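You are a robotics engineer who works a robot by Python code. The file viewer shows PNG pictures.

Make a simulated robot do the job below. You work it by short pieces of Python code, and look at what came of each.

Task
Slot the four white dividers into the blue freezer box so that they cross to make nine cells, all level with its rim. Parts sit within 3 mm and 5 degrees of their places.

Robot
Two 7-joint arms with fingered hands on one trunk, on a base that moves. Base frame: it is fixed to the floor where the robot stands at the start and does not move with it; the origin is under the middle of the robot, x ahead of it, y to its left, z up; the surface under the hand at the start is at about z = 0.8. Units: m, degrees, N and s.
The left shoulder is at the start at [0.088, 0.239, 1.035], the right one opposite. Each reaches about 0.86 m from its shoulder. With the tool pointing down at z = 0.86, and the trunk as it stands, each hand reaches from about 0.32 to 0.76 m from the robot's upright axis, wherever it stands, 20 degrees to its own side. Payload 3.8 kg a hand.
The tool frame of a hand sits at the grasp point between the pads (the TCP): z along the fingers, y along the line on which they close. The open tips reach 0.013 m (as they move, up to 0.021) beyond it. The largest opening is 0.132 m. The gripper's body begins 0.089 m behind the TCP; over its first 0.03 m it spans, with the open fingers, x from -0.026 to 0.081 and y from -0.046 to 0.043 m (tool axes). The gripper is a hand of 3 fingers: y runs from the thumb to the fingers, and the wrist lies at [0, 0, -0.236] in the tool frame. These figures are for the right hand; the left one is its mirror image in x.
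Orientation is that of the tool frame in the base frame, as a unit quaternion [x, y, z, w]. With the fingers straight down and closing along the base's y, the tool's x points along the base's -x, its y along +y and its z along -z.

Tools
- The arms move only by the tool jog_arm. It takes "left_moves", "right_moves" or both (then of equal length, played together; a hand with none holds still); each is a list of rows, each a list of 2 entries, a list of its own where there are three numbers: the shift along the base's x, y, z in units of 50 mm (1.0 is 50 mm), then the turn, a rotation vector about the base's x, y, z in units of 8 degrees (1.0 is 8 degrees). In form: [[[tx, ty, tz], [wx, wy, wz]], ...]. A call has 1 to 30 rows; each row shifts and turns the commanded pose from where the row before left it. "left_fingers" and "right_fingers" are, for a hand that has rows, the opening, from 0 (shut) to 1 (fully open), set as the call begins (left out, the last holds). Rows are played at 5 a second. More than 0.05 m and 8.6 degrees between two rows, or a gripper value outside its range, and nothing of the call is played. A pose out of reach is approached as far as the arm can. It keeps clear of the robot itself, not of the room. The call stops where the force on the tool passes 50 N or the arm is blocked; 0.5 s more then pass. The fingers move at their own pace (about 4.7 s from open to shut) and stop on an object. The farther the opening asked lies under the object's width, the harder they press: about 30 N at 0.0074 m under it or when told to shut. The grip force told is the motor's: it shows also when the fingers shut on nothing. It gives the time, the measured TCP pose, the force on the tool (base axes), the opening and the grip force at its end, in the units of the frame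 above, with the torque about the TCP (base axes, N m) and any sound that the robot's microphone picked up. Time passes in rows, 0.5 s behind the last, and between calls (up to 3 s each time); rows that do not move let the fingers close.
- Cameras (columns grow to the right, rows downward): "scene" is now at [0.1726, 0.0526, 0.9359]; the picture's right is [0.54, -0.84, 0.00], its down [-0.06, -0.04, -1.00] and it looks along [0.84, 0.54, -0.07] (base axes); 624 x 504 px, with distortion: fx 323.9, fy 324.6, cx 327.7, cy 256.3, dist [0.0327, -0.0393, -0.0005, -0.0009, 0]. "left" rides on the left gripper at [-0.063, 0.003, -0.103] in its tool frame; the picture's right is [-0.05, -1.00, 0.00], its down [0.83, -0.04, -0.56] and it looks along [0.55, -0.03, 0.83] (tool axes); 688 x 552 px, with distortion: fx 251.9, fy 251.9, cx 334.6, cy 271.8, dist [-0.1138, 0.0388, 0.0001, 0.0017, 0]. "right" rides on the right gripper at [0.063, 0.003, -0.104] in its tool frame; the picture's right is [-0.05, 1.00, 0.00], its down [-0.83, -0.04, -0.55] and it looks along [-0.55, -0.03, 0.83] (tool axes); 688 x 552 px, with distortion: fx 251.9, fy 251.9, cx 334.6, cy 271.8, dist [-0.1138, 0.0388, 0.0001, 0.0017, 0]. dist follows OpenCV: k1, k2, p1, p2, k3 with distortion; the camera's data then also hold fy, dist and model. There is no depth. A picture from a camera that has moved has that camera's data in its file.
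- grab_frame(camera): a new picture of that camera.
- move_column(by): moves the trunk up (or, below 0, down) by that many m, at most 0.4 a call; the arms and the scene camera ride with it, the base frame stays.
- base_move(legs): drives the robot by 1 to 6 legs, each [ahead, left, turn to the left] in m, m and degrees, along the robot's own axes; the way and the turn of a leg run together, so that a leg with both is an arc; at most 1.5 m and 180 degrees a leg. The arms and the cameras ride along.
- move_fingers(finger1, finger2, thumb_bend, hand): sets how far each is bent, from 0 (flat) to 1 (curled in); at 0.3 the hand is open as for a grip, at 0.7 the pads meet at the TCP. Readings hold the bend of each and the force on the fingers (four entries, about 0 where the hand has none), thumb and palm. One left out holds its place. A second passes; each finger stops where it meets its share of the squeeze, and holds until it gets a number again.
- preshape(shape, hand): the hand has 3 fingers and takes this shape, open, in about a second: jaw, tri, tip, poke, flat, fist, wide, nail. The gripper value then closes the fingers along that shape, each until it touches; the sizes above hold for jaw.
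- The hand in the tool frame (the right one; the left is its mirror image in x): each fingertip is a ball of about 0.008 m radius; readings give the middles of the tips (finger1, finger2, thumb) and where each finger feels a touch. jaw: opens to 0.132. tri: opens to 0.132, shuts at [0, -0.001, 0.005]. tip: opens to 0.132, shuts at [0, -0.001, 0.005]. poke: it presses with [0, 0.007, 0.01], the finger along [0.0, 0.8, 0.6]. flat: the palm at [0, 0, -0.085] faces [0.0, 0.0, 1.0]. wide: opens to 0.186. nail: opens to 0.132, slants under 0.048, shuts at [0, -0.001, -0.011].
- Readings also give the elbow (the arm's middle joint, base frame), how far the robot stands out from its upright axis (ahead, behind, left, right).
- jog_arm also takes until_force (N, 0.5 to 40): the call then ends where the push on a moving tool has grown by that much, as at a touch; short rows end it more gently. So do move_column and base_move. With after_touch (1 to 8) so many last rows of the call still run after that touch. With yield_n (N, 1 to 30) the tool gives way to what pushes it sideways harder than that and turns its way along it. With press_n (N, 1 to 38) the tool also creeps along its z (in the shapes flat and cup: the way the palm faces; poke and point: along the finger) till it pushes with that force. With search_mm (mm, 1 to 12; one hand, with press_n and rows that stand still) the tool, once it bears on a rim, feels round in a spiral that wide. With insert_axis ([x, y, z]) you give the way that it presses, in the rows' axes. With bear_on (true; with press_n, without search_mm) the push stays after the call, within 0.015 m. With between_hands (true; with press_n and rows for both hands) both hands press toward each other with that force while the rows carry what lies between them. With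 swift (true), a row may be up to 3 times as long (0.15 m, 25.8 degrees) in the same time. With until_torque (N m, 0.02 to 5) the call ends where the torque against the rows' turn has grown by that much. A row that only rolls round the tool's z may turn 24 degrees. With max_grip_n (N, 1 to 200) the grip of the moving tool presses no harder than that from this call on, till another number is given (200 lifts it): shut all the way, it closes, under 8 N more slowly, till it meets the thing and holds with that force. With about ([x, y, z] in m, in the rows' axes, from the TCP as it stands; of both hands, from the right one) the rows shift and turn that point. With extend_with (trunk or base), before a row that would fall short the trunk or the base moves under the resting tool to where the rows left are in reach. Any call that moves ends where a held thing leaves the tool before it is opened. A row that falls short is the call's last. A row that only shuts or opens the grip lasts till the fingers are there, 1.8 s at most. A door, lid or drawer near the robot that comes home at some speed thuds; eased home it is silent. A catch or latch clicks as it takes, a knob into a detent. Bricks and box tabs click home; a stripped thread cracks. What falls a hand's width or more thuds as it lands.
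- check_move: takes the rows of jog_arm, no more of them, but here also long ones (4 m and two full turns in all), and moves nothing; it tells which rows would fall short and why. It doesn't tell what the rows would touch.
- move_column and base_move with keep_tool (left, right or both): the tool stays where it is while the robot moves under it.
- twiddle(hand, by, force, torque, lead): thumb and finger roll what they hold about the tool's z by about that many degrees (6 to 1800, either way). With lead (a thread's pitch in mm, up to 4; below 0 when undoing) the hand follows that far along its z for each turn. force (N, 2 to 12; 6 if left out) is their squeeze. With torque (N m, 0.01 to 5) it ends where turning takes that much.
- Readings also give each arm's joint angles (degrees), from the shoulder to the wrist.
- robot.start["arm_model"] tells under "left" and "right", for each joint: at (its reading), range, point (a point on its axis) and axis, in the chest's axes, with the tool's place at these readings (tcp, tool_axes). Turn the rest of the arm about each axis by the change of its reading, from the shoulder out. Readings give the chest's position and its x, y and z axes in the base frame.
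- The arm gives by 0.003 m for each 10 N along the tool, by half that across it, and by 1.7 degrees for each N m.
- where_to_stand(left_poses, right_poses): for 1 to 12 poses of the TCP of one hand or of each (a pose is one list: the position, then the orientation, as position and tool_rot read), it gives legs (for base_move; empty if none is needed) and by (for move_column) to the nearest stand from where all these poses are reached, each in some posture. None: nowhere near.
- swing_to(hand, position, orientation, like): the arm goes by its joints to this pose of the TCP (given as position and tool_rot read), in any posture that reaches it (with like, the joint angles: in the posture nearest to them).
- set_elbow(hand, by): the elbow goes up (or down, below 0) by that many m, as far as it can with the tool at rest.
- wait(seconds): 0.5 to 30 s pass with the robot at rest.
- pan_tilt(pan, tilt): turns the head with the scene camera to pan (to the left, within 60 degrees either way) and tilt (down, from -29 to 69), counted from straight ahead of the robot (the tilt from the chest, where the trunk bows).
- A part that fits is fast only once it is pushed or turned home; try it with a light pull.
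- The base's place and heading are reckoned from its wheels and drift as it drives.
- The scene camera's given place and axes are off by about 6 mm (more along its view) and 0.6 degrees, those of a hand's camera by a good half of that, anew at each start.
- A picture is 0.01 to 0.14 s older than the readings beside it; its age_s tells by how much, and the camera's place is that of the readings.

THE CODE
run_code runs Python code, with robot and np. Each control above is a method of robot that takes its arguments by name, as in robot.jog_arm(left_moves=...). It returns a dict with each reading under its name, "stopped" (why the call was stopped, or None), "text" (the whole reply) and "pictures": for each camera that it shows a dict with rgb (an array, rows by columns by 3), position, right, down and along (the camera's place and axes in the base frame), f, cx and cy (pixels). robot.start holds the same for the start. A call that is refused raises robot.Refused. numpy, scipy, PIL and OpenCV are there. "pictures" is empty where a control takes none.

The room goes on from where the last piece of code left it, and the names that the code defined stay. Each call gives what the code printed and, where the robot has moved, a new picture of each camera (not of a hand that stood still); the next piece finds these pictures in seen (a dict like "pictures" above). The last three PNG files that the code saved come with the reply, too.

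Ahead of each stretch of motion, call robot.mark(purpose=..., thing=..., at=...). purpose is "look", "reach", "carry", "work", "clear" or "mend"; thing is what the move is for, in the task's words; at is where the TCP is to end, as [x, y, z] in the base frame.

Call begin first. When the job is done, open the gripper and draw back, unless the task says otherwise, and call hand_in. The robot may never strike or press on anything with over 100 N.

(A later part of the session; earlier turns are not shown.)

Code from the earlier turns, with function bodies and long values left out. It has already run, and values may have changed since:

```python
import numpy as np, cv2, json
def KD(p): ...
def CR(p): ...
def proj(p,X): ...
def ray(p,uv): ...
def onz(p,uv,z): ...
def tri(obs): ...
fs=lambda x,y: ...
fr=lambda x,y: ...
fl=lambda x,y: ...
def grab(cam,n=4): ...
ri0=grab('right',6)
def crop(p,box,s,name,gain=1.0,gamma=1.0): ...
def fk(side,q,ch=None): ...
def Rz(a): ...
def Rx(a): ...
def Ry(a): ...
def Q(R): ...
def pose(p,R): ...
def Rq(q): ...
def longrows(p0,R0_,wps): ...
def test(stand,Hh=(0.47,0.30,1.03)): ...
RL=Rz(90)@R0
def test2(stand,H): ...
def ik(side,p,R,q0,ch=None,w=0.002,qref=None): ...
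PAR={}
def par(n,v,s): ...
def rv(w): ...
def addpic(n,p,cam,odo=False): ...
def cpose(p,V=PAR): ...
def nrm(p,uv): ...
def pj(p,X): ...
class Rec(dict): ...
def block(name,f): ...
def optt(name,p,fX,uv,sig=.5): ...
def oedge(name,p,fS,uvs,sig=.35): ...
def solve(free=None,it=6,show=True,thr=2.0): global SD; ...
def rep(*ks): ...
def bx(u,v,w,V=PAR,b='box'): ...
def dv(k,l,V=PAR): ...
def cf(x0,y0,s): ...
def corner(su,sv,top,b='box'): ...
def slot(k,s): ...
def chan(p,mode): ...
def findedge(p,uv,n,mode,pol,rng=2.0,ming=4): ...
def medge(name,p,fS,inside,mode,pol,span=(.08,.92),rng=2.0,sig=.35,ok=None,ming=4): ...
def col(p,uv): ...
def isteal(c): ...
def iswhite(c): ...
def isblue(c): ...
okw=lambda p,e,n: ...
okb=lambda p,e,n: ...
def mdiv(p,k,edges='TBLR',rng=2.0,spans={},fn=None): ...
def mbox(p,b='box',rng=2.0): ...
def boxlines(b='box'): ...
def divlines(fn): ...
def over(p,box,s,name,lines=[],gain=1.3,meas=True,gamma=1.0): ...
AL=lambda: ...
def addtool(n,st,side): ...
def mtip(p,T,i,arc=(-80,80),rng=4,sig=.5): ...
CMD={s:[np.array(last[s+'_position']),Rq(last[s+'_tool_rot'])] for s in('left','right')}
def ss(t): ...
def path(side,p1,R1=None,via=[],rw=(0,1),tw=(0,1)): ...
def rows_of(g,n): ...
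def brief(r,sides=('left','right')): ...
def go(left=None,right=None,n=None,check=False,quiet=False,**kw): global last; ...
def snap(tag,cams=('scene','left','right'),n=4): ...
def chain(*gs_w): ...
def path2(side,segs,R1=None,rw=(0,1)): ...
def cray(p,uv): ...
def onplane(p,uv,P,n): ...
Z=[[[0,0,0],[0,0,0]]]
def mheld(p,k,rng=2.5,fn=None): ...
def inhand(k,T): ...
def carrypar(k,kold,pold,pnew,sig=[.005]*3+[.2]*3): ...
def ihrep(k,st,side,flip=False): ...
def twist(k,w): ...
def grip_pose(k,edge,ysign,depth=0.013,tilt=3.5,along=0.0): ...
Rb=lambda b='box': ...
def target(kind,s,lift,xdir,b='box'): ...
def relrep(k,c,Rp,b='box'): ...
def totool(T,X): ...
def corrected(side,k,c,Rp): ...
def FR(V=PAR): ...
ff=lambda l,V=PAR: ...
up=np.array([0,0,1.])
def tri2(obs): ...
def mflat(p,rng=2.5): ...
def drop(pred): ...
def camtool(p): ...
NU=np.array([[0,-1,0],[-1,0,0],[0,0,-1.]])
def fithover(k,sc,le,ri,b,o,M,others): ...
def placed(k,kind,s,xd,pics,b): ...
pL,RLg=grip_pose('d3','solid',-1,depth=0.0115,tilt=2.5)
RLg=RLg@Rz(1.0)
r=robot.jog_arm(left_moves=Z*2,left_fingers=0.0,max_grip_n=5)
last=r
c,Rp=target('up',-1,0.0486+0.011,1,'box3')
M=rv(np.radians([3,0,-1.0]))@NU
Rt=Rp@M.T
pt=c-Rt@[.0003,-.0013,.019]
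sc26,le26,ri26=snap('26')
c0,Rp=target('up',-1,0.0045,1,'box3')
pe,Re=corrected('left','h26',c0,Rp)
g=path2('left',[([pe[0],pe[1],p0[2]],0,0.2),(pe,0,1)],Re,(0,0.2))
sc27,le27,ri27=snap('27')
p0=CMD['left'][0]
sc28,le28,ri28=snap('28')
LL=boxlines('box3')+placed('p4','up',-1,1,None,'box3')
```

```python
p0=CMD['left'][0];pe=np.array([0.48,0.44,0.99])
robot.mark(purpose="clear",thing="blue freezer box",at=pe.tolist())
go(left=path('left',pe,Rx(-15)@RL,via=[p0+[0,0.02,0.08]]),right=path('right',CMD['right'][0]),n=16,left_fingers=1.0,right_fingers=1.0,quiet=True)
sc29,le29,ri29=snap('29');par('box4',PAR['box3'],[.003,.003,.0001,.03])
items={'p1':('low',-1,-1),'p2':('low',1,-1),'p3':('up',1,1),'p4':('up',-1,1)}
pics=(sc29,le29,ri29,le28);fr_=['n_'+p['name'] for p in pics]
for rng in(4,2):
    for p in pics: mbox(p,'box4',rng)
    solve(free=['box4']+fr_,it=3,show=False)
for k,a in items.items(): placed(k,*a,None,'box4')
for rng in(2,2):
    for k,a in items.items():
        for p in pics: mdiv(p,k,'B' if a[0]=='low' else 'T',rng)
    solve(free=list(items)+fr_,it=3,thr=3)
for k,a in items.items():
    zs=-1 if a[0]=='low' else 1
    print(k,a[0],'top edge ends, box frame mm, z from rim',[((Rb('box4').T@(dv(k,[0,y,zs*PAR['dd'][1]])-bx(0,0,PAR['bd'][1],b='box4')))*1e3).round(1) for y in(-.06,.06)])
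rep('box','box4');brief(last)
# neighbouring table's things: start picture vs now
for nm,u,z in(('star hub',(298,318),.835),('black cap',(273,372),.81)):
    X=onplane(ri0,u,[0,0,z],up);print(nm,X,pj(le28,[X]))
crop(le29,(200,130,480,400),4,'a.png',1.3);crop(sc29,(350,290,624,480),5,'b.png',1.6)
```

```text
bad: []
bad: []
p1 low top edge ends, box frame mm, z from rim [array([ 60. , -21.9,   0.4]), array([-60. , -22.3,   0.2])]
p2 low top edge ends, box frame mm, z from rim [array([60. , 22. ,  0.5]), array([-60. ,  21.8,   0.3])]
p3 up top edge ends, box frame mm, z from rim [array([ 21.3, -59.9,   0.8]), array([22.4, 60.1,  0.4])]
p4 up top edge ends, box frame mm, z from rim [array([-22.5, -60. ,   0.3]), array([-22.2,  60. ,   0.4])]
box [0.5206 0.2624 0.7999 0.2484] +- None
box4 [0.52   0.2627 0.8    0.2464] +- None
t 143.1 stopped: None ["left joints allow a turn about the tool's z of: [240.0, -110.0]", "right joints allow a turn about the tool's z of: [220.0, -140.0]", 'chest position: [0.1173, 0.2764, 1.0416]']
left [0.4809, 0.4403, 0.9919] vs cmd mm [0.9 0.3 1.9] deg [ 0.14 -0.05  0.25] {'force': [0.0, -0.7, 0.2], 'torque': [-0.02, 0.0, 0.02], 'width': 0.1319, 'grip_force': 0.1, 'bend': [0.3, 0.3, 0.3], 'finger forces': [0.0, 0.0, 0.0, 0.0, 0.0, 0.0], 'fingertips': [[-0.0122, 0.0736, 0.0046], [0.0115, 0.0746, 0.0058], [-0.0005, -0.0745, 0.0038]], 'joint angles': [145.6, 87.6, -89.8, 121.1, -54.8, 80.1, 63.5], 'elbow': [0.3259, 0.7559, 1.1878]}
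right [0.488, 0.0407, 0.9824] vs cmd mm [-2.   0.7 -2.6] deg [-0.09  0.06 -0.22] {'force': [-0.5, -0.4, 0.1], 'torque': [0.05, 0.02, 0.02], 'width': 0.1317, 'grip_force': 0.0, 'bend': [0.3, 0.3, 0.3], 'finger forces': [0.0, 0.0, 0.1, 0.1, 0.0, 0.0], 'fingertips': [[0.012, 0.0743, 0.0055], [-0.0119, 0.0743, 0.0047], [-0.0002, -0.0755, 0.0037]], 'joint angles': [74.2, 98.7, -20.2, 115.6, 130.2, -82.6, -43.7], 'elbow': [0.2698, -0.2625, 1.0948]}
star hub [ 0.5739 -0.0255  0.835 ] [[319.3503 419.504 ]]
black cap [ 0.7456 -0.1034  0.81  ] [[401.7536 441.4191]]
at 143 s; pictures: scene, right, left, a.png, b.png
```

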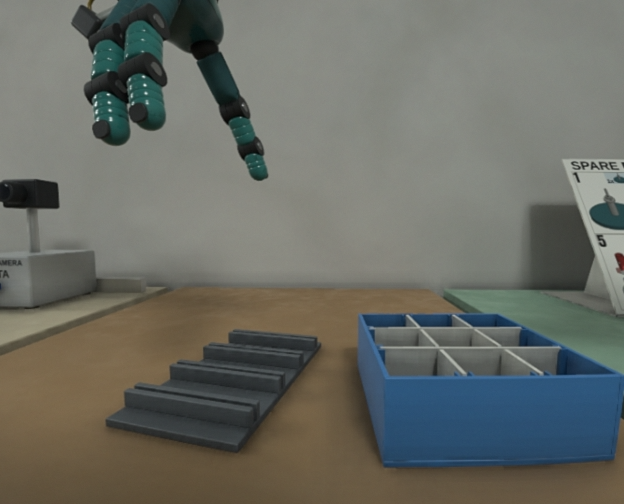

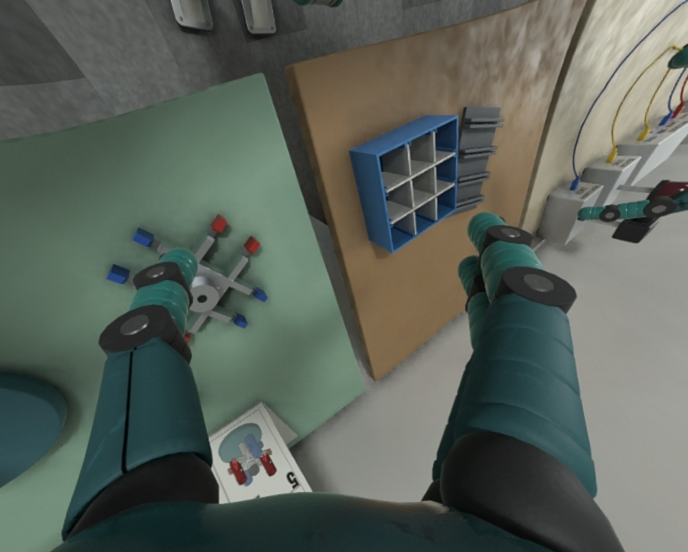

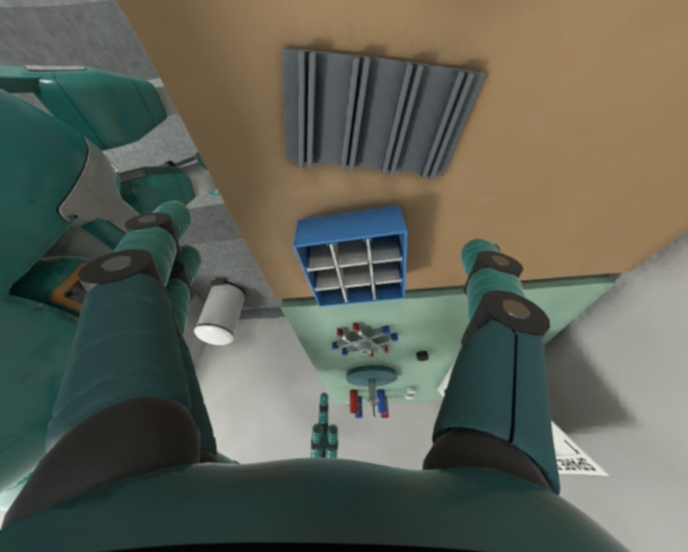

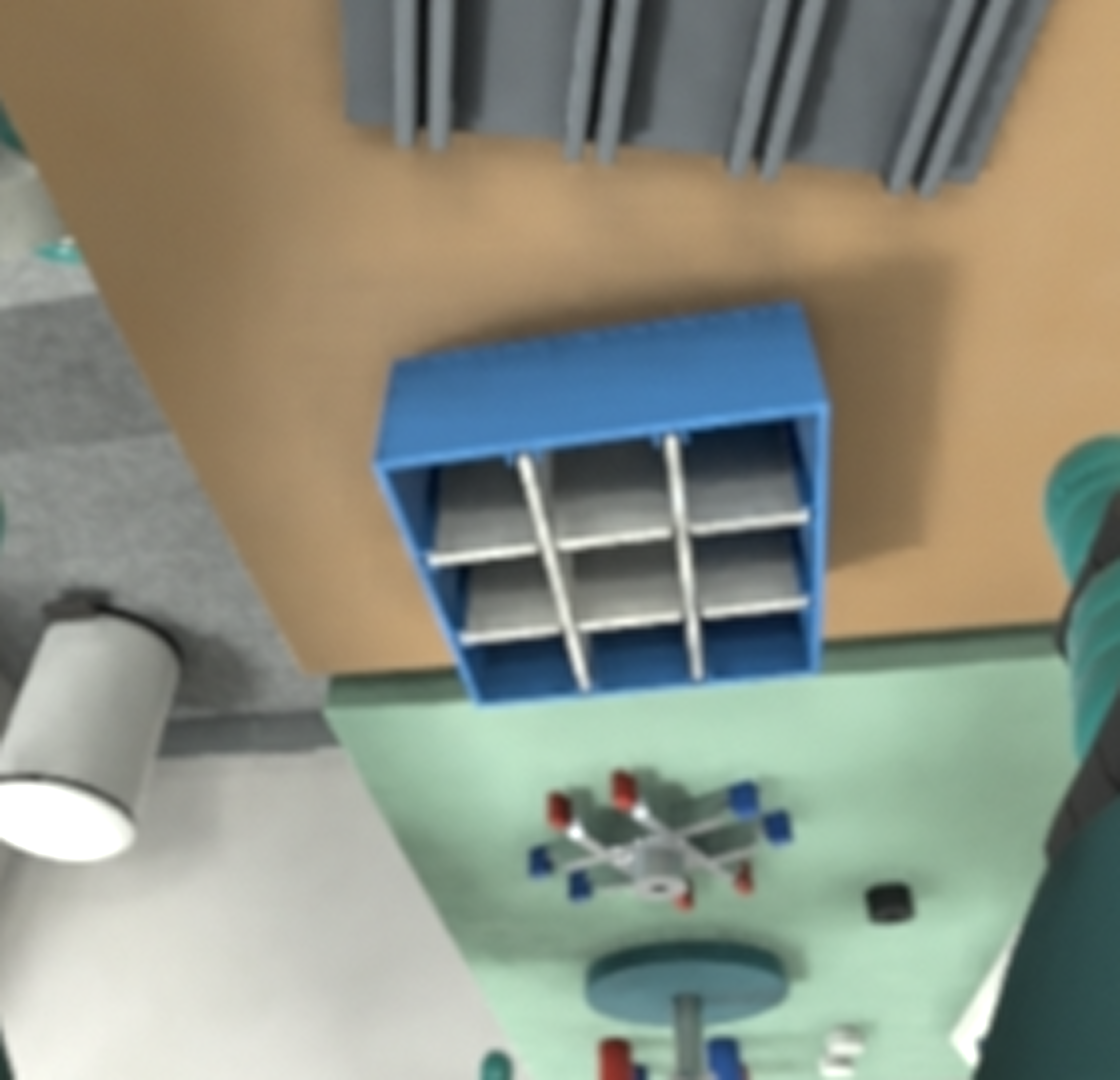

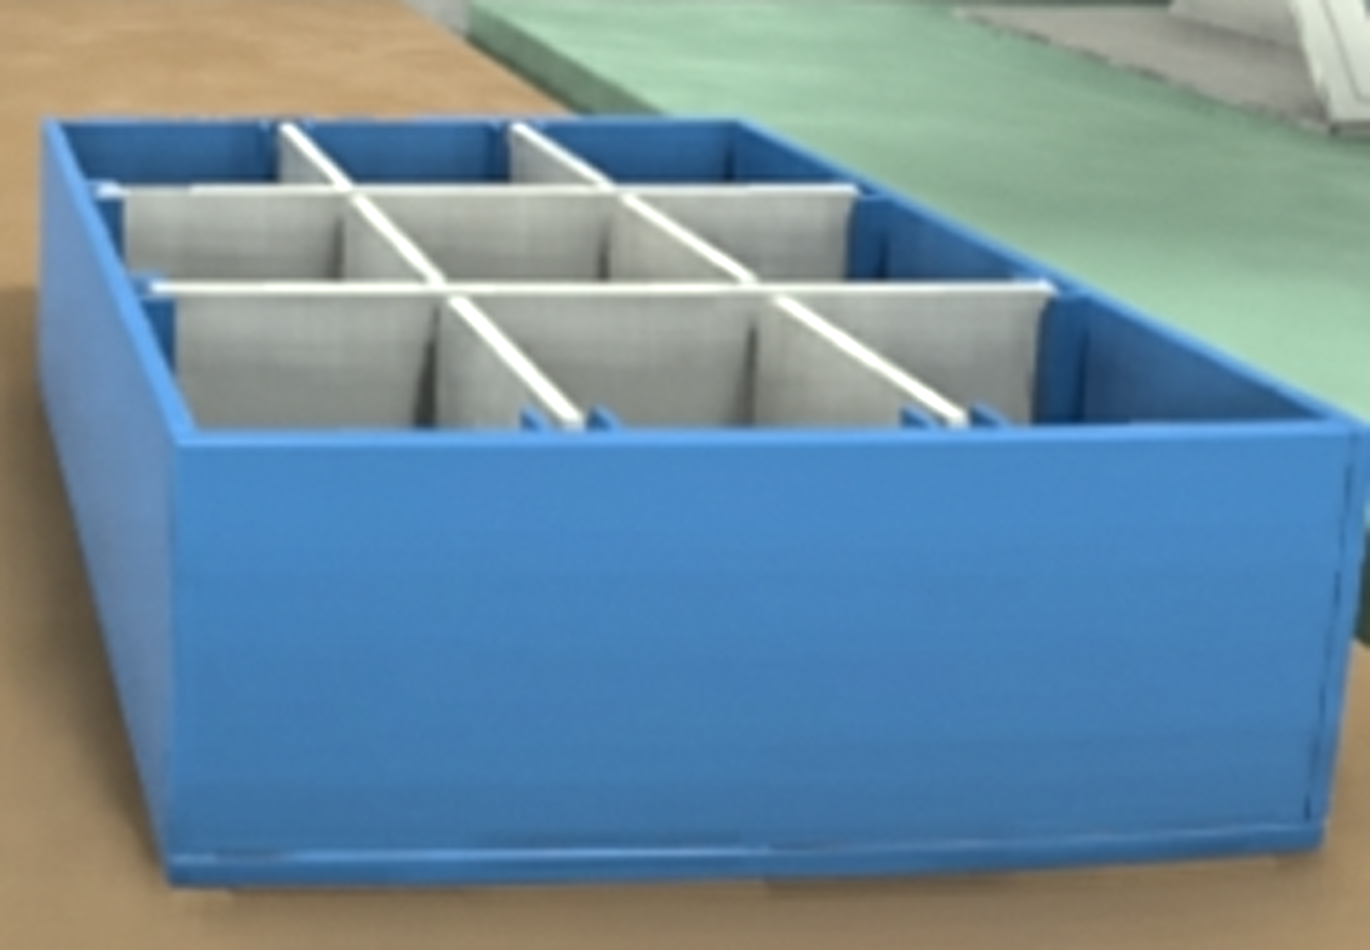

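Request:
hand_in()

```text
Handed in.
```

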